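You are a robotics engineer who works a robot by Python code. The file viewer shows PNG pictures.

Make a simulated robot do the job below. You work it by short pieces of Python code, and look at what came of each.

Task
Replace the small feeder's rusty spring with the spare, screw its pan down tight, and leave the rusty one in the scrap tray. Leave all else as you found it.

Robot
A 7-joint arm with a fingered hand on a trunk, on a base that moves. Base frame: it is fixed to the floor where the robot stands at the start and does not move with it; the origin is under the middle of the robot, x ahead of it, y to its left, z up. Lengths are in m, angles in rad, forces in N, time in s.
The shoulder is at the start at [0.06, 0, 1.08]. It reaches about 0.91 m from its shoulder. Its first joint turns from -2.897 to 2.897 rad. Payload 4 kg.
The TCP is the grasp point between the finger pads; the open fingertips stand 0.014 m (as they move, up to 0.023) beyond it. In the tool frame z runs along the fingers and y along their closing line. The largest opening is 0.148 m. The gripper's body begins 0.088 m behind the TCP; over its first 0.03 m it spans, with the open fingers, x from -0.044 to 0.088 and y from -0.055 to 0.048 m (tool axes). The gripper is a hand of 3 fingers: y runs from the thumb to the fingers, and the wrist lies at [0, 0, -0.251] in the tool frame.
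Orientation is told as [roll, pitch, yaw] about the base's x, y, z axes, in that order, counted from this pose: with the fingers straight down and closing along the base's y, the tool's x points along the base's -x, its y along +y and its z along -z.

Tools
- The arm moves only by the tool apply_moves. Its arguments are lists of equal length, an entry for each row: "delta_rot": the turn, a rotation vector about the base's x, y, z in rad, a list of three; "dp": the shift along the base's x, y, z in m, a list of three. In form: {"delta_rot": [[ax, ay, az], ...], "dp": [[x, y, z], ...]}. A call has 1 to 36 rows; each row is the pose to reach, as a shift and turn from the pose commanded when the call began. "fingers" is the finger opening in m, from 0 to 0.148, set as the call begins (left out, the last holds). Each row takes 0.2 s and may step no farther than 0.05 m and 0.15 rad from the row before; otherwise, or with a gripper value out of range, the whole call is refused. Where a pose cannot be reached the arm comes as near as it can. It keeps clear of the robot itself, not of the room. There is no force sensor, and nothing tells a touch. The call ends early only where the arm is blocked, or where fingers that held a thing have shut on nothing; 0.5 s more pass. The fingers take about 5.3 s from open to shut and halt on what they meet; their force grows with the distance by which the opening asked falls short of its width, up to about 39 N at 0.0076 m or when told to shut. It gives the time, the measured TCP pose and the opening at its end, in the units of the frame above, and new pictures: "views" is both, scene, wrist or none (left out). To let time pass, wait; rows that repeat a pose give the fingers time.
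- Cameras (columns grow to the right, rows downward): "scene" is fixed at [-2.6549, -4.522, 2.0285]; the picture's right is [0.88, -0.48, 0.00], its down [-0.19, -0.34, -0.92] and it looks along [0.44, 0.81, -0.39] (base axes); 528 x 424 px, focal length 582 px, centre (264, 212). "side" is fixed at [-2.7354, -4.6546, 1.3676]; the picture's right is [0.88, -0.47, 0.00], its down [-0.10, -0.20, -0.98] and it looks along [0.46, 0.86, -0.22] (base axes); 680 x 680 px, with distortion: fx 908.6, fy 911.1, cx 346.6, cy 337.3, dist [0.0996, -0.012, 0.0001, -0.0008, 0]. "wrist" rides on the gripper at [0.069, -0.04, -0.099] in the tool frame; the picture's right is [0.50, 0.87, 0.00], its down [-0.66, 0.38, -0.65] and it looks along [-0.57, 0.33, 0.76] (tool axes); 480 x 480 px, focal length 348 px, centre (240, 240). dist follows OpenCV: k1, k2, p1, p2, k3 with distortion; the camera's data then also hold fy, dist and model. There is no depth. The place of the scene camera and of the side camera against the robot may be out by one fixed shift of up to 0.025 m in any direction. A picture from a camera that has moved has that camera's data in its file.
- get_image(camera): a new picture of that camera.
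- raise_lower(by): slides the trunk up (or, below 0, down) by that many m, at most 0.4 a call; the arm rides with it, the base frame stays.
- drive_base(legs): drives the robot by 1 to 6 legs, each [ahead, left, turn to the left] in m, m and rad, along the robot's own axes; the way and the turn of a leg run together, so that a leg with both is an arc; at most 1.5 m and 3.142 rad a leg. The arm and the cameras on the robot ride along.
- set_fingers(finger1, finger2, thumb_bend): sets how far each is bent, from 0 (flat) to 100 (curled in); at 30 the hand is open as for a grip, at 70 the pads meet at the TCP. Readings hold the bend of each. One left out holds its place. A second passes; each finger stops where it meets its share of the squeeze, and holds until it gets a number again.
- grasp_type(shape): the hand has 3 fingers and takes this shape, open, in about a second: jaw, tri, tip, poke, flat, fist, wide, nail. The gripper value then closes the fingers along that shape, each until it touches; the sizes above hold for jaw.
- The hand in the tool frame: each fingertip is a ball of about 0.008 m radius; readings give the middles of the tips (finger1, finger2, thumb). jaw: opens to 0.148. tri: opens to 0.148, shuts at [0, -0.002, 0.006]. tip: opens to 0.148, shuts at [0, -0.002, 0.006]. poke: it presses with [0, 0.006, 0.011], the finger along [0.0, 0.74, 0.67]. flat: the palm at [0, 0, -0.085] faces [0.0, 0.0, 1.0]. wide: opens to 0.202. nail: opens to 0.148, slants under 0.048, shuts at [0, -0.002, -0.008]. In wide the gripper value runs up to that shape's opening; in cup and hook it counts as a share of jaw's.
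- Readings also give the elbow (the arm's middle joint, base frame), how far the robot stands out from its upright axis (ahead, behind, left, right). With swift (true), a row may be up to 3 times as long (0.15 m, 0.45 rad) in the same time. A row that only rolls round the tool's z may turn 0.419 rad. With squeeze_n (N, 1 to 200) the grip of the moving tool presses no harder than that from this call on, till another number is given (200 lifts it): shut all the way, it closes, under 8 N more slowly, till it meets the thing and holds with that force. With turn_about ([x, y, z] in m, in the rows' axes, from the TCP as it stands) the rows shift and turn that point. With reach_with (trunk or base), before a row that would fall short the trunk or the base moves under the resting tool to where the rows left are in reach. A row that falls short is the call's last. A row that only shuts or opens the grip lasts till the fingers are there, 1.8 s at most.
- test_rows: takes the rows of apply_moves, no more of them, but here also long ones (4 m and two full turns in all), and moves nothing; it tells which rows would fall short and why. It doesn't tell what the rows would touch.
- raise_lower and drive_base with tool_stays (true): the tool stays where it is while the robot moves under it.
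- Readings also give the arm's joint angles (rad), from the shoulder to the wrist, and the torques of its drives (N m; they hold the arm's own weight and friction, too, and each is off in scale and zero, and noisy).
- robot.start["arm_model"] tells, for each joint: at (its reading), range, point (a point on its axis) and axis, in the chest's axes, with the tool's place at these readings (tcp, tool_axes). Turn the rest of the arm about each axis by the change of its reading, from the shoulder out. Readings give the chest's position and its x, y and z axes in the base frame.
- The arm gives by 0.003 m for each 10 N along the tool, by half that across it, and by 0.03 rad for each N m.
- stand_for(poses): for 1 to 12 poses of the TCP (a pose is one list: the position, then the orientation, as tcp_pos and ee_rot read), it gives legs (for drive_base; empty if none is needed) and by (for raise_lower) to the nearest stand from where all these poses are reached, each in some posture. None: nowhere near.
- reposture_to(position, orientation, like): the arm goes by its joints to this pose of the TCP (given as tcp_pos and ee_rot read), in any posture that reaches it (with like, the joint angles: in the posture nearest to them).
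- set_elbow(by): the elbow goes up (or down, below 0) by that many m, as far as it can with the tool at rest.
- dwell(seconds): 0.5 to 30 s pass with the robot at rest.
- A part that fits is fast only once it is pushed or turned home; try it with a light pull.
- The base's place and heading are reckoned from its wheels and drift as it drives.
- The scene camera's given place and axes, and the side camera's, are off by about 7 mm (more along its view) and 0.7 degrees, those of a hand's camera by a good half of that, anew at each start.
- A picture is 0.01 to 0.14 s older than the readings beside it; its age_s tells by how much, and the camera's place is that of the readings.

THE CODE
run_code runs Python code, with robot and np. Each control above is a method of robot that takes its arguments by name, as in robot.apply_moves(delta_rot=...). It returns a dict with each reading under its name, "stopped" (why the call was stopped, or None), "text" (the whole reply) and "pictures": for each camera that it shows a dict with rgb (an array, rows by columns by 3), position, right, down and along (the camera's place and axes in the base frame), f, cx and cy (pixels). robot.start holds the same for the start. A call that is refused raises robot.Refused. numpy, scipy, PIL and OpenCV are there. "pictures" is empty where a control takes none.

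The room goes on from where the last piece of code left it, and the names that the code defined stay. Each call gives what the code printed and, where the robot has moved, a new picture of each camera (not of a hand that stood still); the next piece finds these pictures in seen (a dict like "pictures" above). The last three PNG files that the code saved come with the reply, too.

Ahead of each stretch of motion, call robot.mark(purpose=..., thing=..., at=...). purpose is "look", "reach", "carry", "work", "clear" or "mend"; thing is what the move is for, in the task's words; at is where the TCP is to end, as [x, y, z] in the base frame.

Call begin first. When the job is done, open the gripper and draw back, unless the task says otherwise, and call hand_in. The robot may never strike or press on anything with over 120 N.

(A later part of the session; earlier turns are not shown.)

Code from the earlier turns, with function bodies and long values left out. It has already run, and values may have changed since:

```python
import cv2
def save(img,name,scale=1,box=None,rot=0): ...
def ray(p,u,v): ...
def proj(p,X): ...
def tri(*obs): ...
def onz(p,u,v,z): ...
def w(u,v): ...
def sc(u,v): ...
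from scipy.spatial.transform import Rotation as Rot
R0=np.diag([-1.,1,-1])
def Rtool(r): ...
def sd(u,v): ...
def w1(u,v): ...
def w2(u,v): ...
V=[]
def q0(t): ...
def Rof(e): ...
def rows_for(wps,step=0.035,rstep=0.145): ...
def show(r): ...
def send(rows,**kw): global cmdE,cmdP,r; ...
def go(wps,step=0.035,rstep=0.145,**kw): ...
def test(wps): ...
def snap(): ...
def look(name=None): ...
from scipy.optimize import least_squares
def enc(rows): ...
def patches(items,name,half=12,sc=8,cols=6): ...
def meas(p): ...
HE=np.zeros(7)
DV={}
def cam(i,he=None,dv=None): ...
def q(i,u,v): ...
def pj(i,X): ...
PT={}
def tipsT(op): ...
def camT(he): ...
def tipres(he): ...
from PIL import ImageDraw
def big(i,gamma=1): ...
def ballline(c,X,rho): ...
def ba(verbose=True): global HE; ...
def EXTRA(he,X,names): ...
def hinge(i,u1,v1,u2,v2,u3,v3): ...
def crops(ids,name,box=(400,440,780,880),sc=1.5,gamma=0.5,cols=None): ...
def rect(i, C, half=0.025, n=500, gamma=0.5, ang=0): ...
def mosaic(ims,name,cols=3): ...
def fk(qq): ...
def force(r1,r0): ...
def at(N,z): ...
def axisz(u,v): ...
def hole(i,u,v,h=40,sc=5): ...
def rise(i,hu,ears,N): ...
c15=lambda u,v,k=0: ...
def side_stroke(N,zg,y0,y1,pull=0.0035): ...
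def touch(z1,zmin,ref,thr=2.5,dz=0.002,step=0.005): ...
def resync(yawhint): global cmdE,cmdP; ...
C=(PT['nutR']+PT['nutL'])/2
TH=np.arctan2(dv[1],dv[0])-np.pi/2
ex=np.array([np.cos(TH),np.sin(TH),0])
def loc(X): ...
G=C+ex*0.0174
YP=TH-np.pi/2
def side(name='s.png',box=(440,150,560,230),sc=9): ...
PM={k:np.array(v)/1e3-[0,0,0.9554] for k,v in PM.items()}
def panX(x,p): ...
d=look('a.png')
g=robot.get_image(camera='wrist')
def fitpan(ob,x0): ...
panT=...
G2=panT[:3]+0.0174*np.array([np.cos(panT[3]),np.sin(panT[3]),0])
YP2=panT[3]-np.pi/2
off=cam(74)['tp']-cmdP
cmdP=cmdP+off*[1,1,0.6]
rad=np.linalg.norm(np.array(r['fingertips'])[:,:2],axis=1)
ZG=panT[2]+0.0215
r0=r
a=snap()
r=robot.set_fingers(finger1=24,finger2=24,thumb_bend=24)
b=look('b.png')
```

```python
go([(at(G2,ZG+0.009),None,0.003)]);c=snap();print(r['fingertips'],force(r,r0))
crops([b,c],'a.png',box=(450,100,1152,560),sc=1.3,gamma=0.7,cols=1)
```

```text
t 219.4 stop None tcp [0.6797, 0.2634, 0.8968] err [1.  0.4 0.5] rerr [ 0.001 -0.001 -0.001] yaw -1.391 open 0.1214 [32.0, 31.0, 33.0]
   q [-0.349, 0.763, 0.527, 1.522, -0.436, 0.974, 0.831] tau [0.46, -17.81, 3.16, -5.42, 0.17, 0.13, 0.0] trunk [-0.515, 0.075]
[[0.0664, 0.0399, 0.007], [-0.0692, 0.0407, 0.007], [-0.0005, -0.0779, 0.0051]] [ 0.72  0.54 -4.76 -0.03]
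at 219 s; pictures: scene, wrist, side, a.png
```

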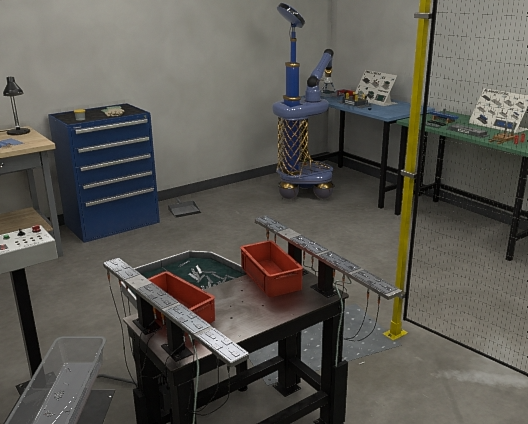

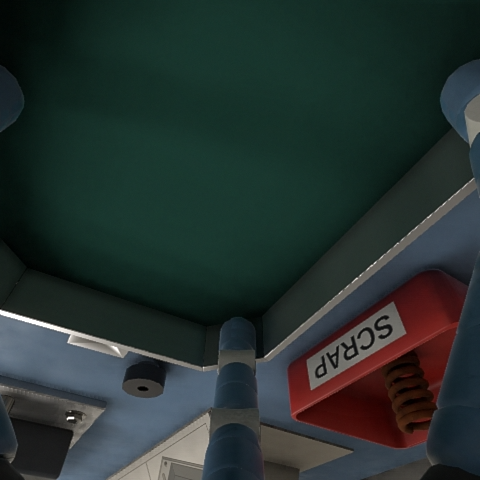

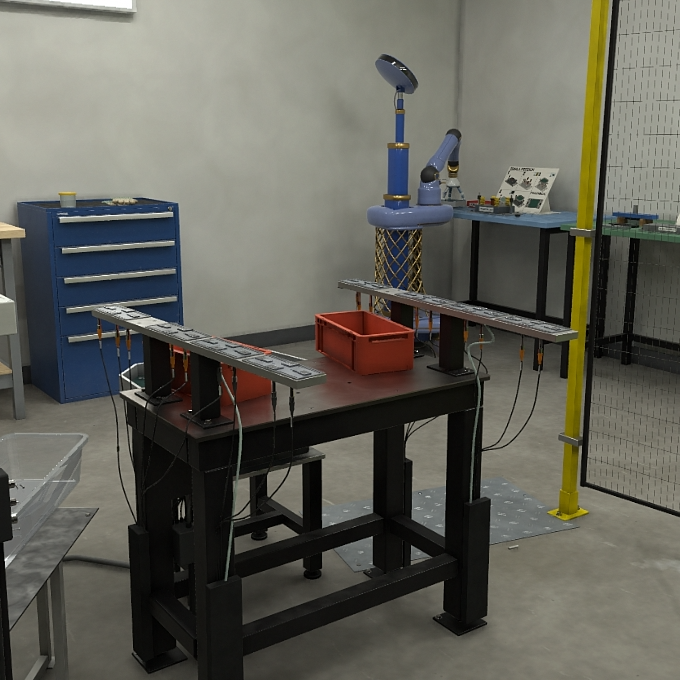

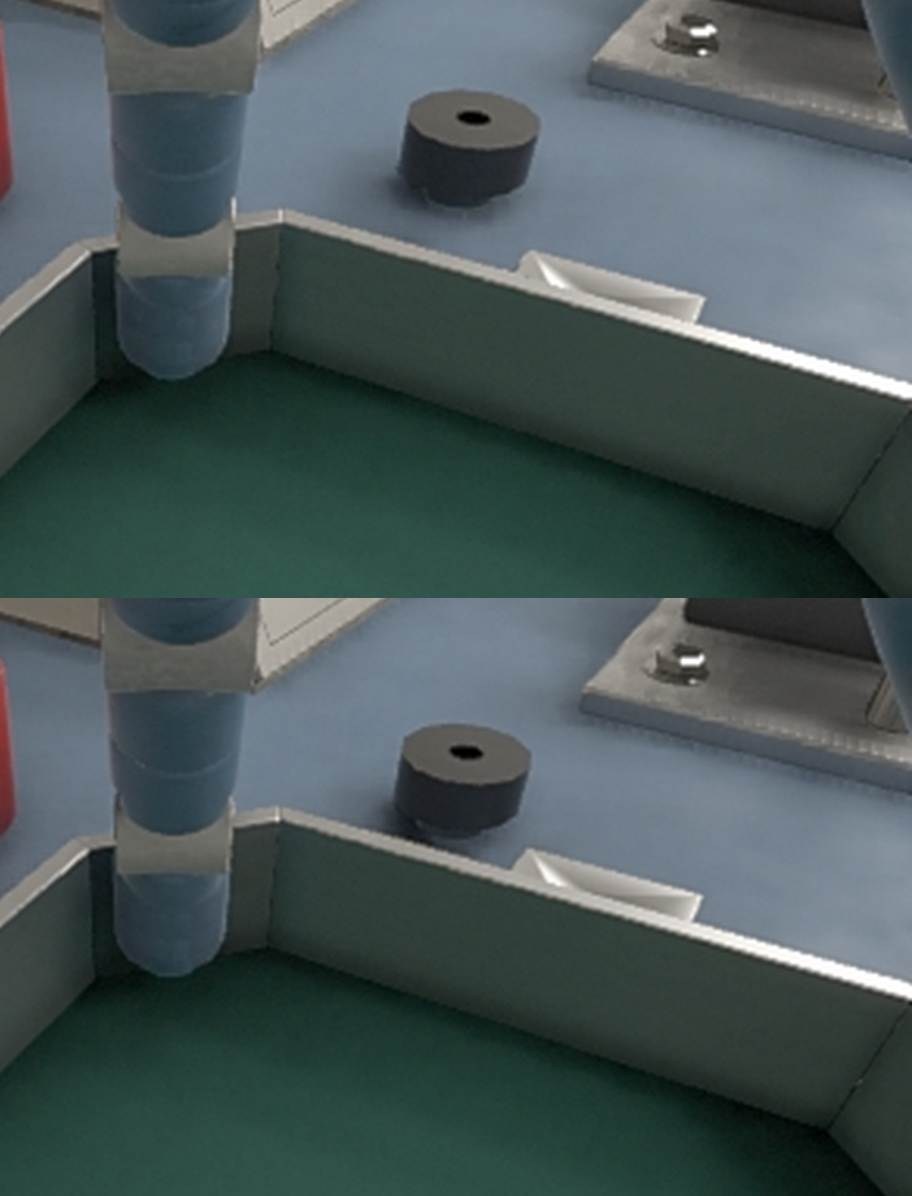

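```python
from scipy.ndimage import map_coordinates,gaussian_filter1d
zr,zf=0.0274,0.003
mm=lambda x,y,z:np.array([x/1e3,y/1e3,z])
EDG=[('in',mm(44,-90.2,zr),mm(-40,-90.2,zr),3),('in',mm(69.7,-58,zr),mm(69.7,35,zr),3),
('fl',mm(44,-90.2,zf),mm(-42,-90.2,zf),3),('fl',mm(69.7,-50,zf),mm(69.7,40,zf),3),
('out',mm(46,-93.7,zr),mm(22,-93.7,zr),1),('out',mm(-18,-93.7,zr),mm(-42,-93.7,zr),1),('out',mm(16,-151.8,0),mm(6,-151.8,0),1),('out',mm(-7,-151.8,0),mm(-16,-151.8,0),1),
('out',mm(17.6,-150,0),mm(17.6,-143,0),1),('out',mm(-17.6,-150,0),mm(-17.6,-143,0),1),('in',mm(48,-90.2,zr-0.003),mm(48,-90.2,zf+0.004),1)]
def feat(i):
    a=V[i]['rgb'].astype(float)+4
    return {'in':np.log(a.sum(2)),'fl':np.log(a[...,1]/a[...,0]),'out':np.log(a[...,2]/a[...,0])}
CT=camT(HE)
def T0(): # nominal pan->tool
    Rt=Rof([0,0,TH-np.pi/2]).as_matrix()@R0; Rp=Rot.from_rotvec([0,0,TH]).as_matrix()
    return Rt.T@Rp, Rt.T@(C+[0,0,0.9554]-np.array(at(G,0.977)))
RN,tN=T0()
def p2t(x,P_): return (Rot.from_rotvec(x[3:]).apply(P_)+x[:3])@RN.T+tN   # x: pan offset in its own nominal frame
def track(i,x0,bias=None,draw=None):
    F=feat(i);x=np.array(x0,float)
    for it,rng in enumerate((4,2.5,2)):
        M=[]
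        for kind,A,B,n in EDG:
            for k in range(n):
                t=np.linspace(k/n,(k+1)/n,25)[:,None];P_=A+(B-A)*t;uv=proj(CT,p2t(x,P_));d=uv[-1]-uv[0];nn=np.array([-d[1],d[0]])/np.linalg.norm(d)
                ss=np.arange(-8,8.01,0.1);S_=uv[:,None]+ss[None,:,None]*nn
                pr=map_coordinates(F[kind],[S_[...,1]-.5,S_[...,0]-.5],order=1,mode='nearest').mean(0)
                g=np.abs(gaussian_filter1d(pr,6,order=1));g[np.abs(ss)>rng]=0;j=g.argmax()
                M.append((P_[12],nn,uv[12]@nn+ss[j]))
        b_=np.zeros(len(M)) if bias is None else bias
        f=lambda x:np.array([proj(CT,p2t(x,P_))@nn-m for P_,nn,m in M])-b_
        so=least_squares(lambda x:np.r_[f(x)/0.2,(x-x0)/[.01,.01,.01,.02,.02,.03]],x,x_scale=1e-3,loss='soft_l1');x=so.x
    if draw:
        im=big(i,0.6);d=ImageDraw.Draw(im)
        for kind,A,B,n in EDG:d.line([tuple((480-proj(CT,p2t(x,P_)))*2.4) for P_ in(A,B)],fill=(255,0,0))
        im.save(draw)
    return x,f,np.sqrt(np.diag(np.linalg.inv(so.jac.T@so.jac)))
def xknown(i,pan):
    c=cam(i);Rp=Rot.from_rotvec([0,0,pan[3]]).as_matrix()
    return np.r_[RN.T@(c['tR'].T@(np.array(pan[:3])-c['tp'])-tN),Rot.from_matrix(RN.T@c['tR'].T@Rp).as_rotvec()]
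pan0=[C[0],C[1],0.9554,TH];Bs=[]
np.set_printoptions(suppress=True,linewidth=200)
for i,pn in ((44,pan0),(45,pan0),(46,pan0),(48,pan0),(75,panT),(76,panT)):
    xk=xknown(i,pn);x,f,sd_=track(i,xk);Bs.append(f(xk));print(i,np.round(xk*1e3,1),np.round((x-xk)*1e3,1),np.round(f(x),1))
print(np.round(sd_*1e3,1));print(np.round(Bs,1))
x,f,_=track(77,x,draw='a.png');print(np.round(x*1e3,1))
```

```text
44 [-1.4  0.2 -2.3 -0.1 -5.3 -2.3] [ 0.1  2.5  1.2 -9.4  4.3 -0.8] [-0.1  0.  -0.2  0.3 -0.1 -0.6 -0.1 -0.2 -0.4  0.5  0.2 -0.1  0.7  0.9  0.1  0.2 -0.9 -0.1  0.2]
45 [-0.2  0.5 -2.7  0.  -5.3 -3.2] [-0.6  2.4  0.7 -9.1  4.7 -0.3] [-0.   0.  -0.1  0.4 -0.  -0.5 -0.2 -0.2 -0.5  0.5  0.1 -0.1  0.8  0.9  0.1  0.2 -1.  -0.1  0.3]
46 [ 0.7  0.1 -8.4 -0.7 -5.9 -2.7] [ 0.3  2.5  0.7 -9.9  0.9 -1.5] [-0.   0.  -0.2  0.4  0.  -0.5 -0.1 -0.2 -0.5  0.4  0.2 -0.1  0.8  0.9  0.1  0.1 -0.9 -0.1  0.1]
48 [-2.  -0.2 -0.7  0.9  6.2 -1.7] [-0.5  2.3  0.3 -9.1  5.4  0.8] [-0.  -0.  -0.1  0.4  0.  -0.5 -0.2 -0.2 -0.4  0.5  0.1 -0.1  0.8  0.9  0.1  0.2 -1.  -0.1  0.2]
75 [ 0.1 -0.3 -0.9  1.3 -0.1  4.4] [-0.8  2.   0.9 -9.4  5.  -0.6] [-0.  -0.  -0.1  0.4  0.  -0.5 -0.2 -0.4 -0.5  0.5  0.1 -0.1  1.2  1.1  0.1  0.2 -1.2 -0.1  0.2]
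76 [-1.2 -1.3 -0.4  2.1  0.2  4.6] [ 1.3  2.9  0.2 -9.4  4.8 -3.7] [-0.  -0.  -0.1  0.5  0.  -0.5 -0.3 -0.4 -0.5  0.3  0.2 -0.2  1.1  1.1  0.1  0.3 -1.3 -0.1  0.3]
[0.4 0.6 0.4 1.8 3.5 3. ]
[[ 0.4  0.8  0.8 -2.  -2.3 -2.6 -0.1  0.  -0.  -1.2 -1.3 -1.4  1.3  2.1  1.9  2.1 -1.9 -0.  -1.8]
 [-0.4 -0.1 -0.   0.   0.   0.1 -0.9 -0.7 -0.8  0.7  0.6  0.9  0.5  1.2  1.2  1.5 -0.9  1.1 -0.5]
 [-0.3 -0.4 -0.6 -1.5 -1.7 -1.9 -0.7 -0.9 -1.2 -1.1 -1.1 -1.3  0.6  0.7  1.1  1.2 -1.8 -0.1 -2. ]
 [-1.  -0.8 -0.6  0.4  0.6  0.8 -1.4 -1.2 -1.2  0.9  1.   1.4 -0.2  0.6  0.6  0.9 -1.1  0.6 -1. ]
 [ 0.4  0.7  0.9  0.2  0.2  0.3 -0.1 -0.1 -0.   0.9  0.9  1.1  1.7  2.3  1.8  2.1 -0.7  1.5  0.1]
 [-1.8 -1.7 -1.8 -2.  -2.5 -3.  -2.2 -2.3 -2.5 -1.9 -2.1 -2.5 -0.5 -0.4  0.   0.3 -3.  -1.4 -3.6]]
[ 0.5  1.9 -0.3 -7.5  3.5  1. ]
at 219 s; pictures: a.png
```

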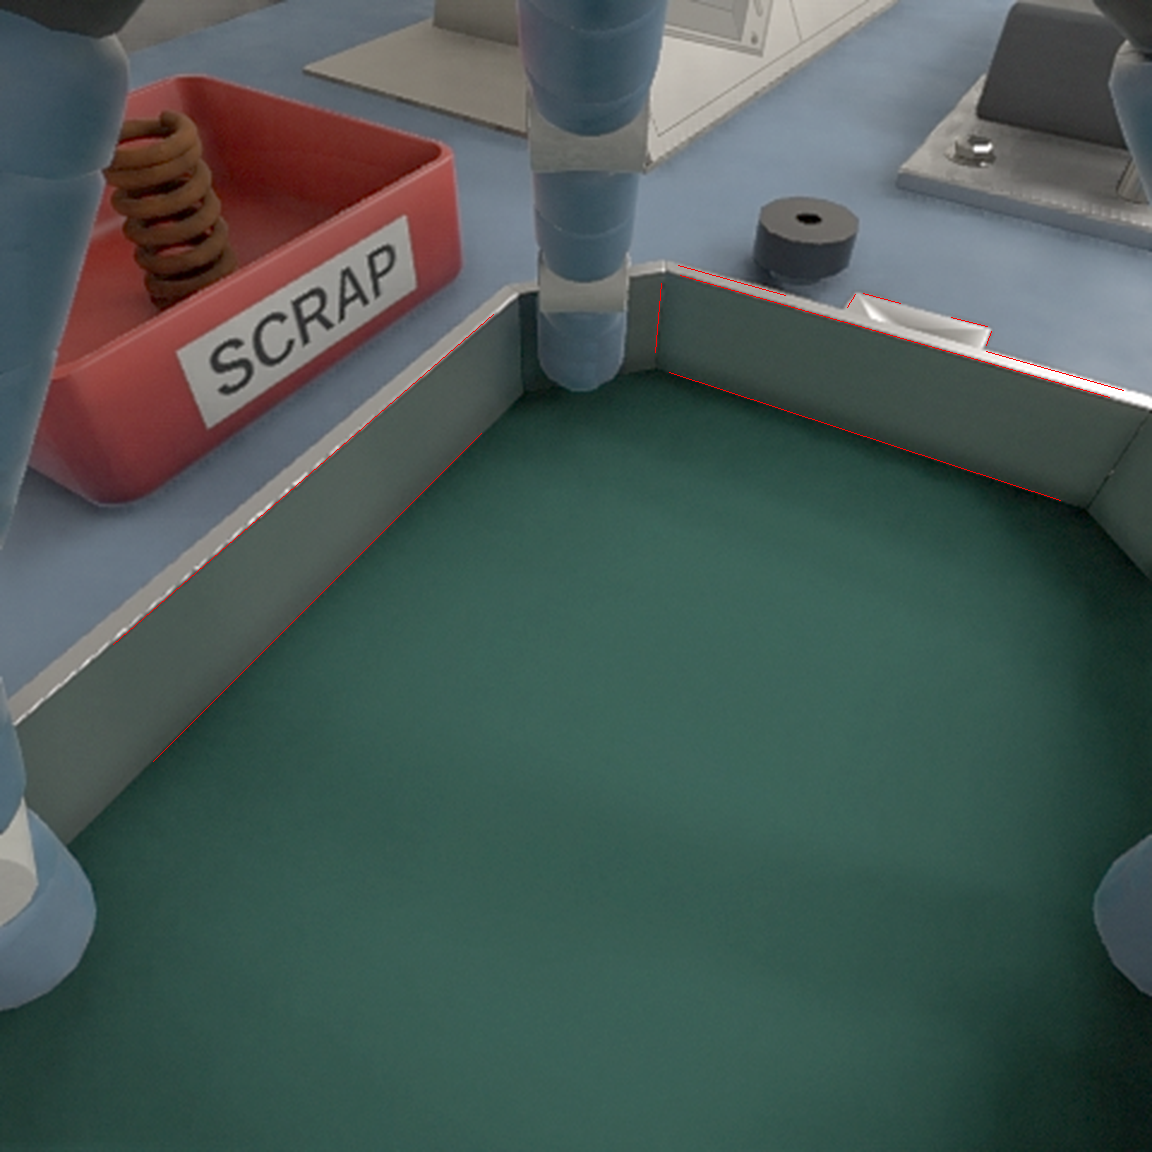

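```python
XB=np.array([-0.2,2.4,0.7,-9.3,4.7,-0.5])/1e3;xh=x.copy()
robot.mark(purpose='carry',thing="small feeder's pan",at=at(G,0.977))
go([(at(G2,0.915),None,0.005)]);c=snap();x2,_,_=track(c,xh);print(np.round((x2-XB)*1e3,1),np.round((x2-xh)*1e3,1))
assert abs(x2[2]-xh[2])<0.0008 and abs(x2[4]-xh[4])<0.01
go([(at(G2,0.93),None,0.015),([G2[0],G2[1]-0.01,0.985],None),([0.682,0.21,1.025],YP2-0.01),([0.686,0.15,1.036],YP2-0.02),([G[0]-0.002,G[1]+0.03,1.036],YP),(at(G,1.026),None,0.017),(at(G,1.002),None,0.012)],step=0.028)
r0=r;c=look('a.png');xh,_,_=track(c,x2);print(np.round((xh-XB)*1e3,1),r['fingertips'])
```

```text
t 220.7 stop None tcp [0.6795, 0.2635, 0.916] err [0.8 0.5 1. ] rerr [-0.001 -0.001 -0.001] yaw -1.391 open 0.1214 [32.0, 31.0, 33.0]
   q [-0.344, 0.733, 0.538, 1.508, -0.417, 1.014, 0.819] tau [-0.22, -17.52, 3.02, -6.17, 0.13, 0.05, 0.03] trunk [-0.515, 0.075]
[ 0.8 -0.5 -1.   1.7 -0.4  0.9] [ 0.   0.  -0.  -0.   0.8 -0.5]
t 226.6 stop None tcp [0.7059, -0.1711, 1.0032] err [-0.7  0.5  1.2] rerr [-0.001 -0.001 -0.002] yaw -1.444 open 0.1211 [32.0, 30.0, 33.0]
   q [0.583, 0.344, 0.442, 1.791, -0.169, 1.04, -0.195] tau [0.31, -13.52, 1.12, -6.35, 0.08, 0.06, 0.0] trunk [-0.515, 0.075]
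view 79
[ 1.1 -1.1 -1.2 -2.8 -1.1 -2.1] [[0.0681, 0.0405, 0.0076], [-0.0703, 0.0406, 0.0067], [-0.0005, -0.0779, 0.0051]]
at 227 s; pictures: scene, wrist, side, a.png
```

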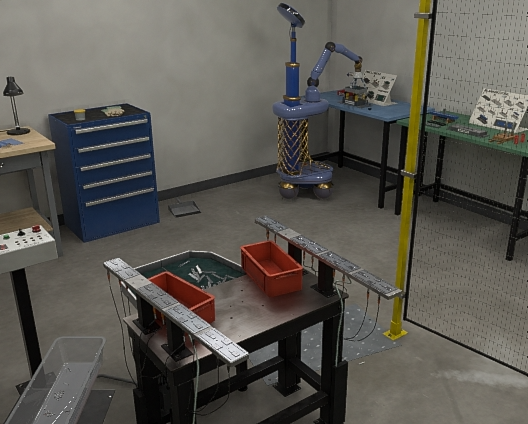

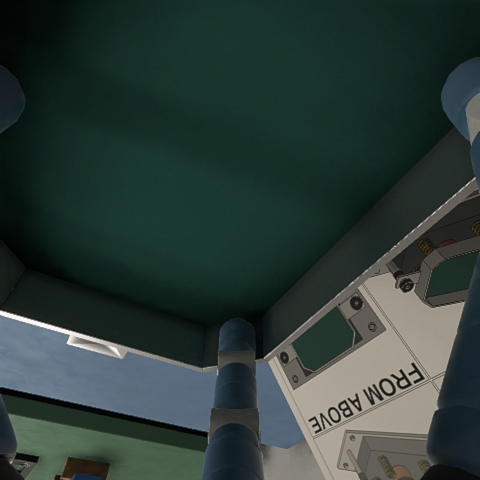

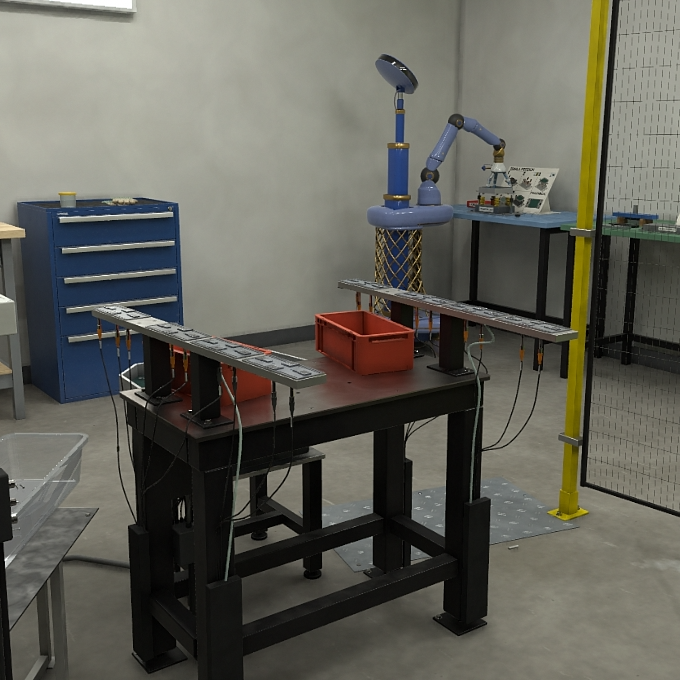

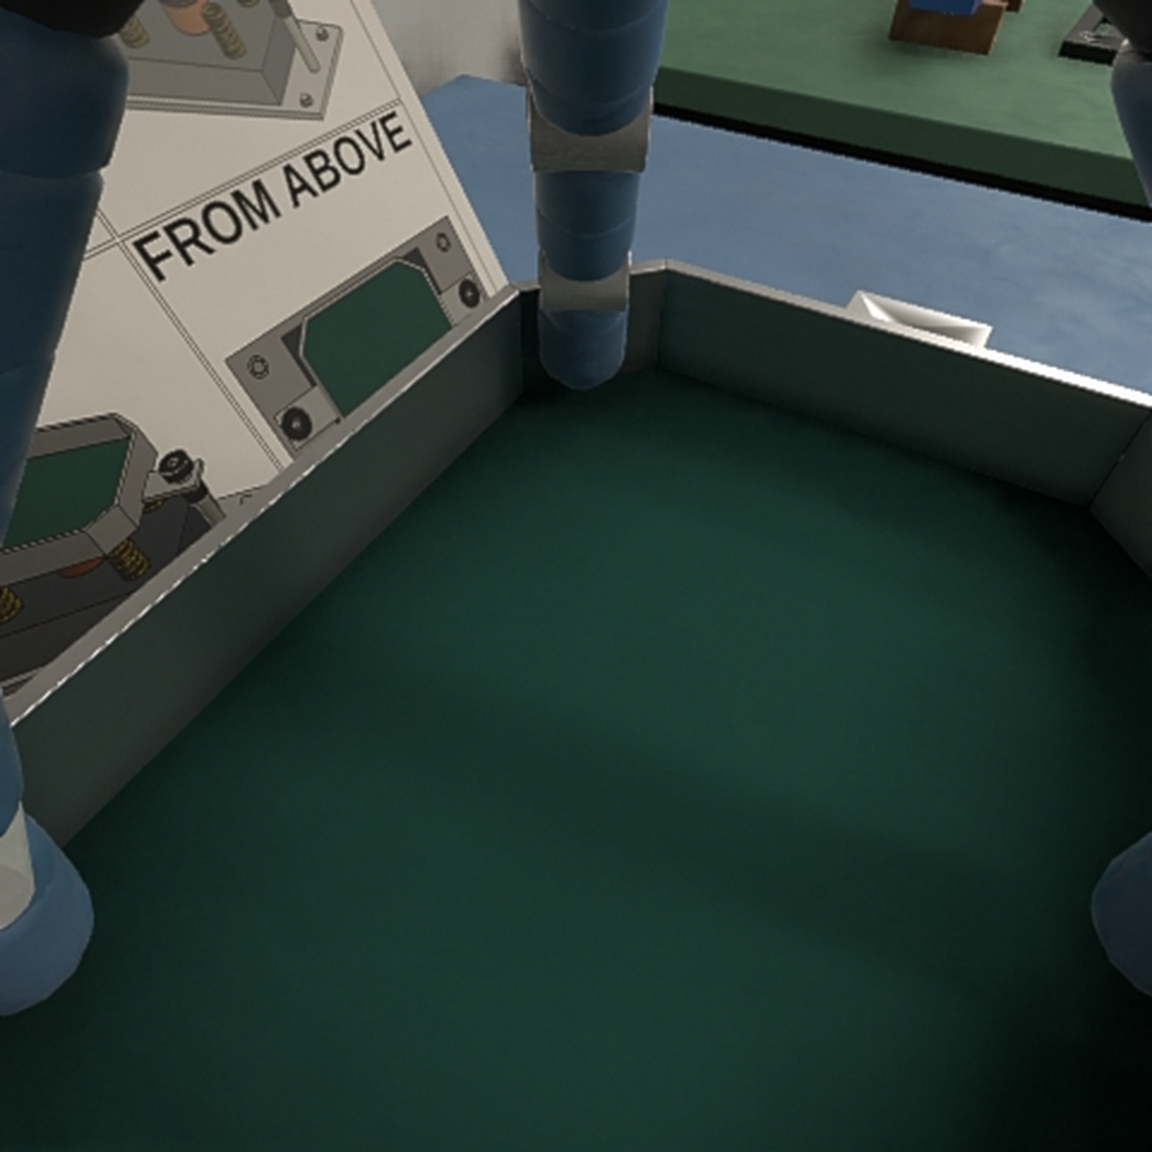

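```python
def gray(i): 
    g=cv2.cvtColor(V[i]['rgb'].astype(np.uint8),cv2.COLOR_RGB2GRAY).astype(np.float32);g=np.log(g+8);g=g-cv2.GaussianBlur(g,(0,0),4)
    return np.clip(128+g*130,0,255).astype(np.uint8)
ref=47
FP=np.array([(327,44),(310,110),(445,250),(262,375),(298,432),(178,472),(160,262),(215,228),(245,212),(290,188),(340,163),(398,140),(122,247),(230,37),(326,126),(400,110),(448,225),(229,368),(125,425),(993,57),(893,41),(1062,58),(469,77),(1008,8),(1110,66)],float)
def lk(i):
    p0=(480-FP/2.4-0.5).astype(np.float32)
    X=[onz(*q(ref,*uv),0.88 if uv[0]<460 else 0.85) for uv in FP];p1=(proj(cam(i),np.array(X))-0.5).astype(np.float32)
    a,b=gray(ref),gray(i)
    p1,st,er=cv2.calcOpticalFlowPyrLK(a,b,p0,p1.copy(),winSize=(13,13),maxLevel=1,flags=cv2.OPTFLOW_USE_INITIAL_FLOW,criteria=(3,50,0.001))
    return {f'f{j}':tuple((480-(p1[j]+0.5))*2.4) for j in range(len(FP)) if st[j] and er[j]<9 and 5<p1[j].min() and p1[j].max()<474}
def localba(ids):
    O={i:lk(i) for i in ids};names=[f'f{j}' for j in range(len(FP)) if sum(f'f{j}' in o for o in O.values())>2]
    X0=[onz(*q(ref,*FP[int(k[1:])]),0.88 if FP[int(k[1:])][0]<460 else 0.85) for k in names]
    def res(x):
        dv=x[:6*len(ids)].reshape(-1,6);X=x[6*len(ids):].reshape(-1,3);o=[(dv/np.array([.5,.5,.5,1,1,1])*1e3).ravel(),(X-X0).ravel()/0.08]
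        for j,i in enumerate(ids):
            ks=[k for k in names if k in O[i]];o.append((((480-proj(cam(i,HE,dv[j]),X[[names.index(k) for k in ks]]))*2.4-[O[i][k] for k in ks])/0.4).ravel())
        return np.concatenate(o)
    so=least_squares(res,np.r_[np.zeros(6*len(ids)),np.ravel(X0)],x_scale='jac',loss='soft_l1',max_nfev=60)
    for j,i in enumerate(ids):DV[i]=so.x[6*j:6*j+6]
    print('cost',round(so.cost),len(so.fun),[len(O[i]) for i in ids],np.round(DV[ids[-1]]*1e3,1))
localba([43,44,45,46,47,48,49,50,51,79])
bs=np.array([track(i,xknown(i,pan0)+XB)[0]-xknown(i,pan0) for i in (44,45,46,48)]);print(np.round(bs*1e3,1));XB=bs.mean(0)
def holes(i,x):
    c=cam(i);return np.array([loc(c['tp']+c['tR']@p2t(x-XB,PM[k])) for k in('hR','hL')])-[[0,-136.1,955.4],[0,136.1,955.4]]
H=holes(79,xh);print(H)
```

```text
cost 101 284 [10, 7, 6, 7, 24, 6, 7, 9, 11, 22] [ 0.5 -0.2  2.1 -0.4 -0.   0. ]
[[-0.1  1.9 -2.  -9.2  5.7 -1.3]
 [-0.6  2.3 -1.4 -9.1  5.9 -0.9]
 [ 0.   2.1  0.1 -9.7  0.7 -0.7]
 [-1.   2.2 -1.7 -9.5  6.6  0.4]]
[[ 1.3 -0.1 29.4]
 [ 2.4 -0.1 28.1]]
at 227 s; pictures: none, as the robot has not moved
```

```python
for i in [44,45,46,47,48,49,50,51,79]:DV[i]=np.zeros(6)
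bs=np.array([track(i,xknown(i,pan0)+XB)[0]-xknown(i,pan0) for i in (44,45,46,48,47)]);print(np.round(bs*1e3,1));XB=bs[:4].mean(0)
print('raw',holes(79,xh))
def relfit(i):
    O=lk(i);js=[int(k[1:]) for k in O]
    cardn=None
    X=[]
    for j in js:
        o,d=ray(*q(ref,*FP[j]))
        if FP[j][0]<460: n=ex*np.cos(0.52)-np.array([0,0,np.sin(0.52)]);X.append(o+d*((PT['card']-o)@n)/(d@n))
        else: X.append(onz(*q(ref,*FP[j]),0.85))
    X=np.array(X);uv=np.array(list(O.values()))
    so=least_squares(lambda dv:np.r_[(((480-proj(cam(i,HE,dv),X))*2.4-uv)/0.4).ravel(),dv/np.array([.7,.7,.7,1.4,1.4,1.4])*1e3],np.zeros(6),x_scale=1e-3,loss='soft_l1');print(len(js),so.cost,np.round(so.x*1e3,1));return so.x
DV[79]=relfit(79);print('rel',holes(79,xh));XB0=XB.copy();XB=bs[4];print('rel47',holes(79,xh));XB=XB0
```

```text
[[ 0.2  2.5  1.1 -9.9  5.2 -1.6]
 [-0.6  2.3  0.7 -9.1  5.  -0.5]
 [ 0.2  2.6  0.8 -9.6  0.6 -0.6]
 [-0.5  2.4  0.3 -9.4  5.   1.1]
 [ 0.7  1.6  0.6 -9.1  6.7 -0.9]]
raw [[ 0.5 -0.1 25.3]
 [ 1.7 -0.1 24.1]]
22 5.076790022670021 [ 1.  -0.7  0.   0.1  0.8  0.3]
rel [[ 1.5 -0.9 25.3]
 [ 2.5 -0.9 24.2]]
rel47 [[ 0.7  0.  25.4]
 [ 1.6  0.  24.2]]
at 227 s; pictures: none, as the robot has not moved
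```

```python
G4=G-ex*0.0012
go([(at(G4,0.997),YP+0.003,0.003),(at(G4,0.990),None,0.002)]);F=force(r,r0);print(F)
c=snap();xh,_,_=track(c,xh);print(holes(c,xh))
crops([c,49],'a.png',box=(450,200,1152,560),sc=1.6,gamma=0.7,cols=1)
```

```text
t 228.1 stop None tcp [0.7053, -0.1715, 0.9908] err [-0.1  0.3  0.8] rerr [-0.003  0.001 -0.003] yaw -1.441 open 0.1211 [32.0, 31.0, 33.0]
   q [0.579, 0.358, 0.436, 1.812, -0.176, 1.009, -0.192] tau [0.05, -12.97, 1.0, -6.69, -0.03, -0.18, 0.08] trunk [-0.515, 0.075]
[-1.03  0.5   1.08  0.07]
[[-0.2 -1.1 13.4]
 [-0.3 -1.1 12.4]]
at 228 s; pictures: scene, wrist, side, a.png
```

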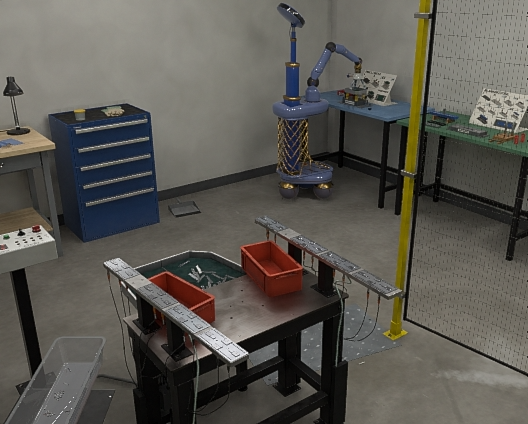

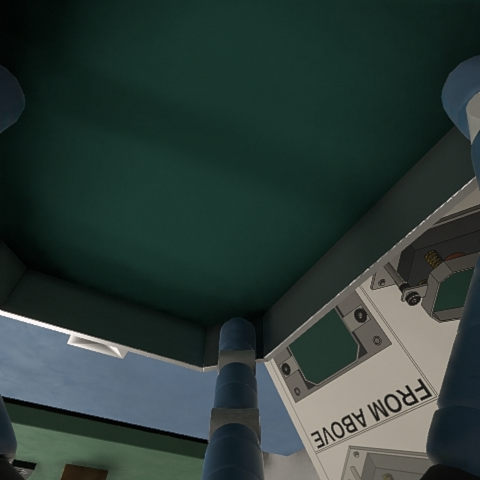

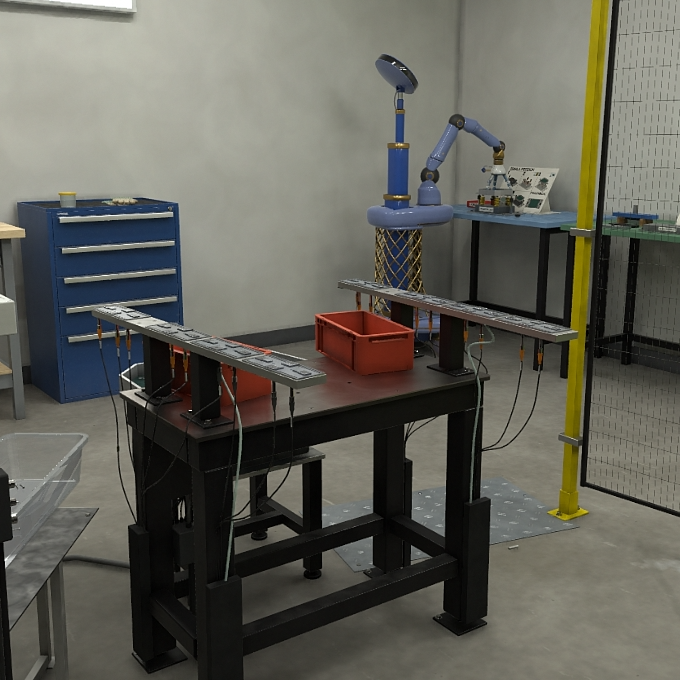

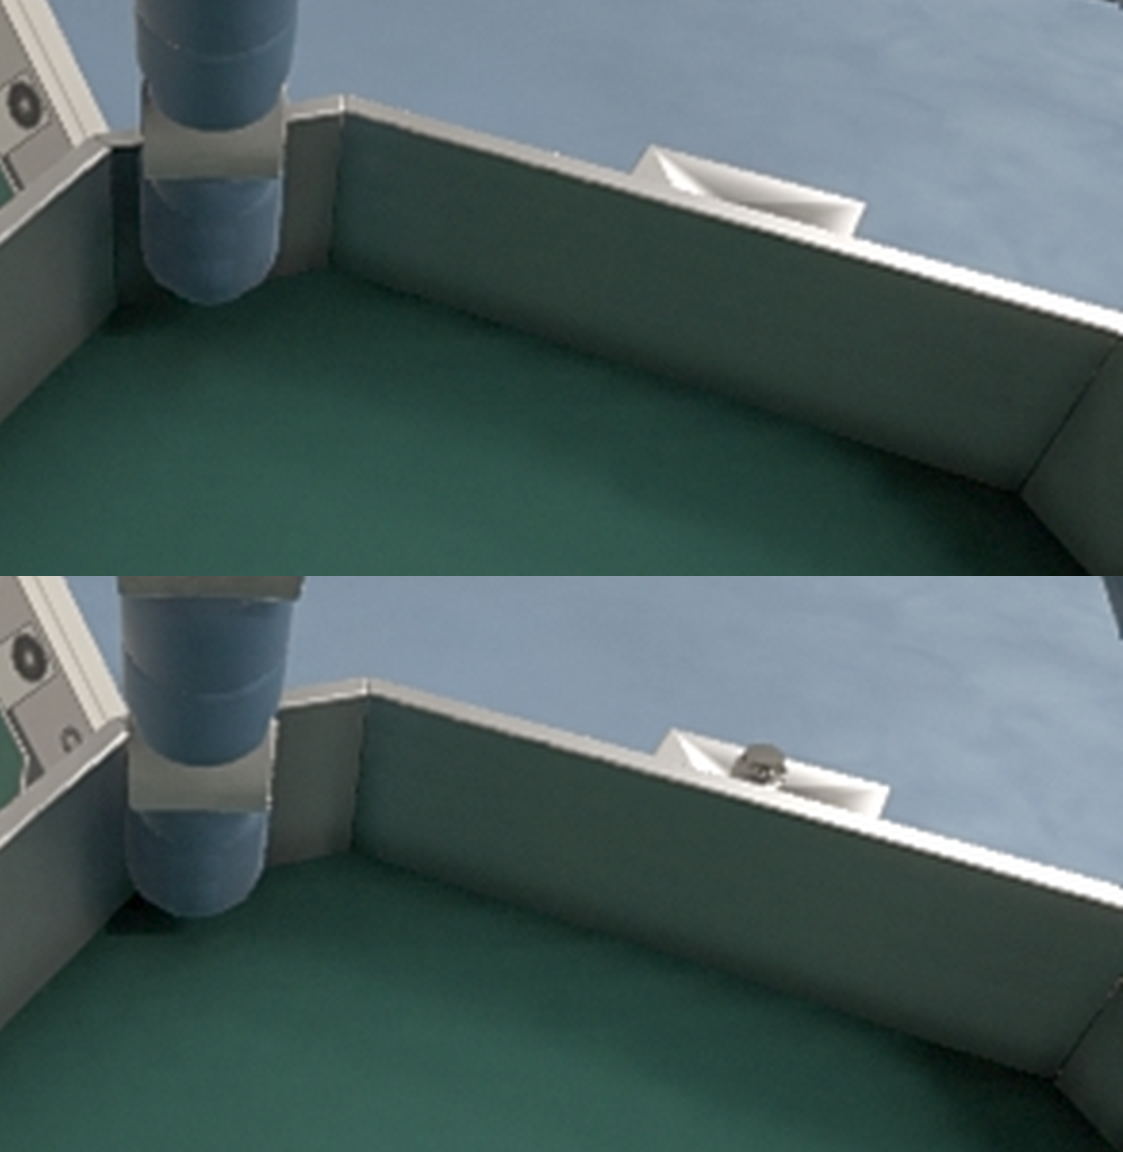

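```python
go([(at(G4,0.984),None,0.002)]);F=force(r,r0);print(F);c=snap();xh,_,_=track(c,xh);print(holes(c,xh))
assert F[2]<5
ok=touch(0.976,0.970,r0,thr=7,dz=0.002,step=0.003);d=snap();xh,_,_=track(d,xh);print(ok,holes(d,xh),np.round((xh-XB)*1e3,1))
crops([c,d,48],'a.png',box=(450,200,1152,480),sc=1.6,gamma=0.7,cols=1)
```

```text
t 229.0 stop None tcp [0.706, -0.1716, 0.9852] err [0.6 0.2 1.2] rerr [-0.003  0.001 -0.003] yaw -1.441 open 0.1211 [32.0, 31.0, 33.0]
   q [0.576, 0.367, 0.433, 1.819, -0.182, 0.993, -0.187] tau [0.17, -13.36, 1.0, -6.72, -0.07, -0.42, 0.06] trunk [-0.515, 0.075]
[-1.85  0.74  1.07  0.05]
[[-0.1 -0.4  7. ]
 [ 0.5 -0.4  6.2]]
t 230.0 stop None tcp [0.7057, -0.171, 0.9785] err [0.3 0.8 2.5] rerr [-0.001  0.001 -0.003] yaw -1.441 open 0.1211 [32.0, 31.0, 33.0]
   q [0.572, 0.379, 0.429, 1.827, -0.187, 0.976, -0.183] tau [-0.31, -11.93, 0.98, -6.28, -0.06, -0.24, 0.12] trunk [-0.515, 0.075]
F [-1.34  0.5   3.42  0.1 ]
t 230.4 stop None tcp [0.7056, -0.171, 0.9784] err [0.2 0.8 4.4] rerr [-0.001  0.001 -0.003] yaw -1.441 open 0.1211 [32.0, 31.0, 33.0]
   q [0.571, 0.379, 0.429, 1.826, -0.188, 0.976, -0.183] tau [-0.43, -9.59, 0.59, -4.47, -0.06, -0.33, 0.1] trunk [-0.515, 0.075]
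F [-1.64  0.49  9.61  0.08]
True [[-0.  -0.2  0.1]
 [ 0.3 -0.2 -0.1]] [ 1.1 -1.  -1.4 -0.7  0.5 -0.4]
at 230 s; pictures: scene, wrist, side, a.png
```

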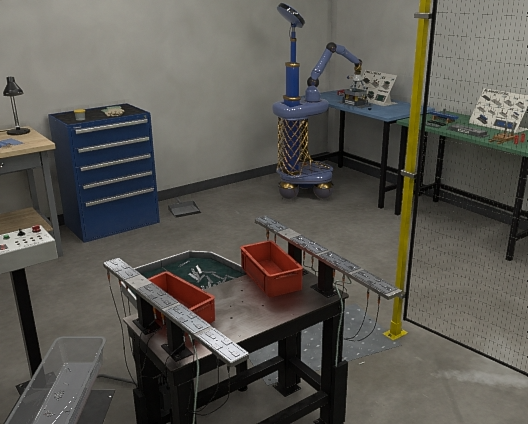

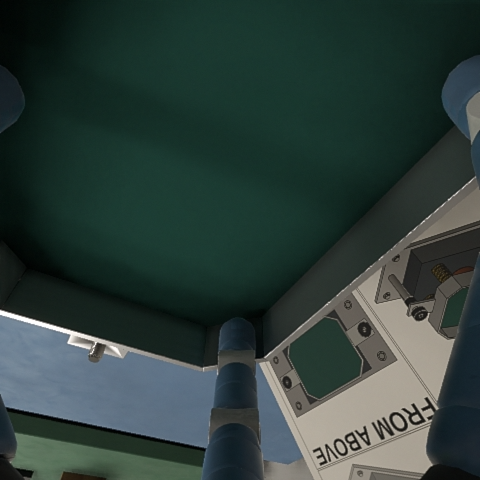

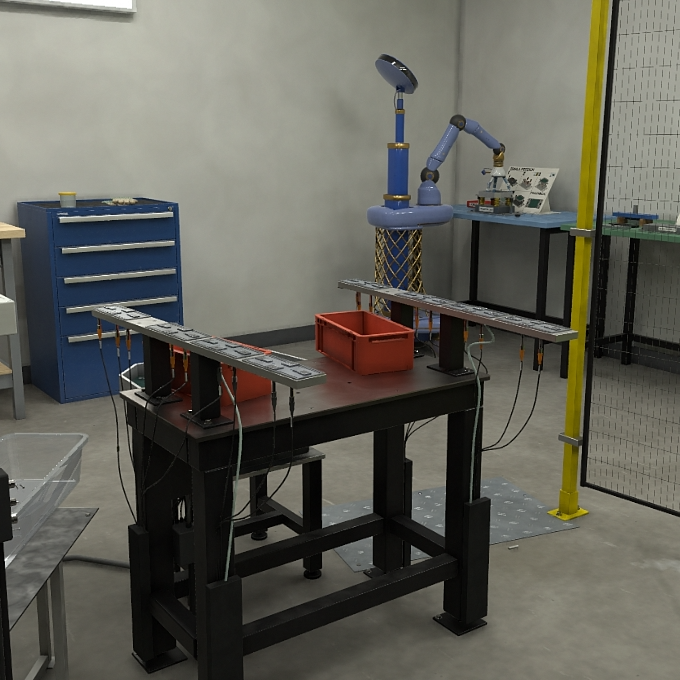

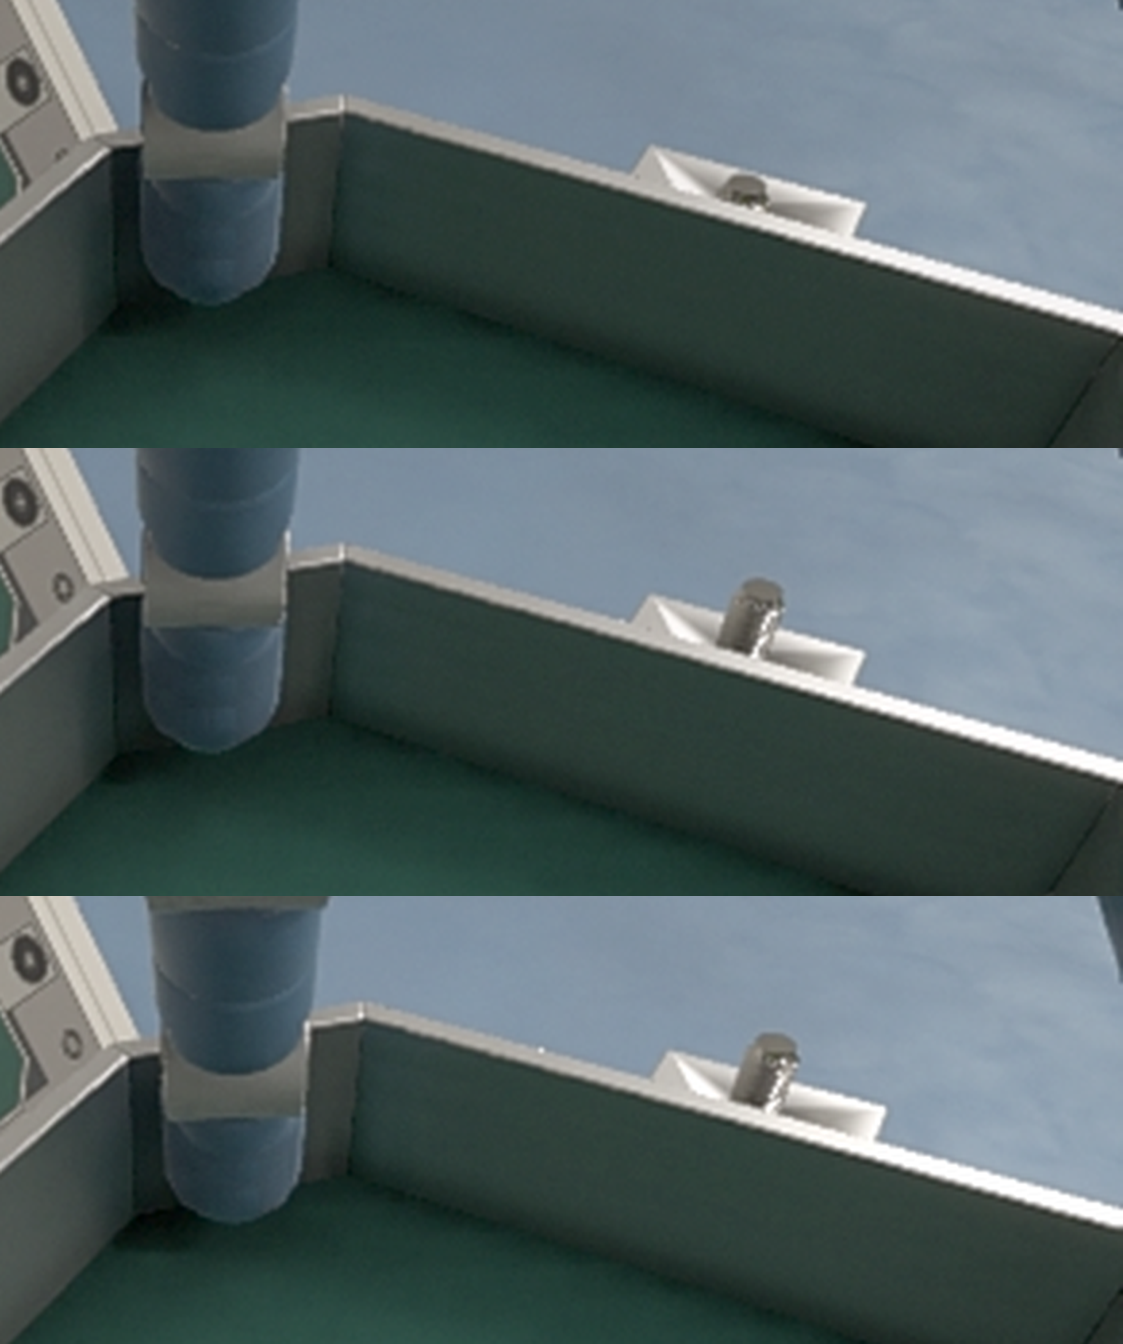

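```python
robot.mark(purpose='clear',thing="small feeder's pan",at=at(G4,1.02))
r=robot.grasp_type(shape='jaw');show(r)
go([(at(G4,0.978),None),(None,None),(None,None),(at(G4,1.02),None,0.014)],fingers=0.046);a=look('a.png')
for k in('p4','p5','p6','eBR','eFR'):print(k,np.round(pj(a,PT[k])))
NT=PT['nutRT'].copy()
robot.mark(purpose='reach',thing="small feeder's right pan nut",at=at(NT,0.872))
go([([0.67,-0.38,1.025],-0.7),(at(NT,0.975),-0.3),(at(NT,0.90),0.096)],step=0.04);b=snap();crops([b],'b.png')
```

```text
t 231.3 stop None tcp [0.7079, -0.1698, 0.9753] err [2.5 2.  1.3] rerr [-0.003 -0.001 -0.005] yaw -1.441 open 0.1462 [31.0, 31.0, 31.0]
   q [0.569, 0.382, 0.428, 1.829, -0.192, 0.97, -0.18] tau [-0.12, -10.1, 1.06, -3.58, 0.21, 0.14, 0.02] trunk [-0.515, 0.075]
t 233.0 stop None tcp [0.7058, -0.1691, 1.021] err [0.4 2.7 1. ] rerr [-0.005 -0.002 -0.005] yaw -1.441 open 0.0573 [57.0, 57.0, 52.0]
   q [0.576, 0.321, 0.436, 1.761, -0.154, 1.093, -0.208] tau [-0.04, -10.37, 0.7, -5.43, 0.04, 0.08, 0.02] trunk [-0.515, 0.075]
view 83
p4 [1063.  560.]
p5 [656. 418.]
p6 [526. 444.]
eBR [823. 420.]
eFR [938. 457.]
t 236.1 stop None tcp [0.6538, -0.4377, 0.9002] err [1.2 1.2 0.2] rerr [ 0.     0.    -0.002] yaw 0.096 open 0.046 [58.0, 58.0, 57.0]
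   q [1.145, 0.752, 0.553, 1.538, -0.442, 0.981, -2.122] tau [-0.43, -14.65, 2.2, -4.75, -0.06, -0.07, 0.05] trunk [-0.515, 0.075]
at 236 s; pictures: scene, wrist, side, a.png, b.png
```

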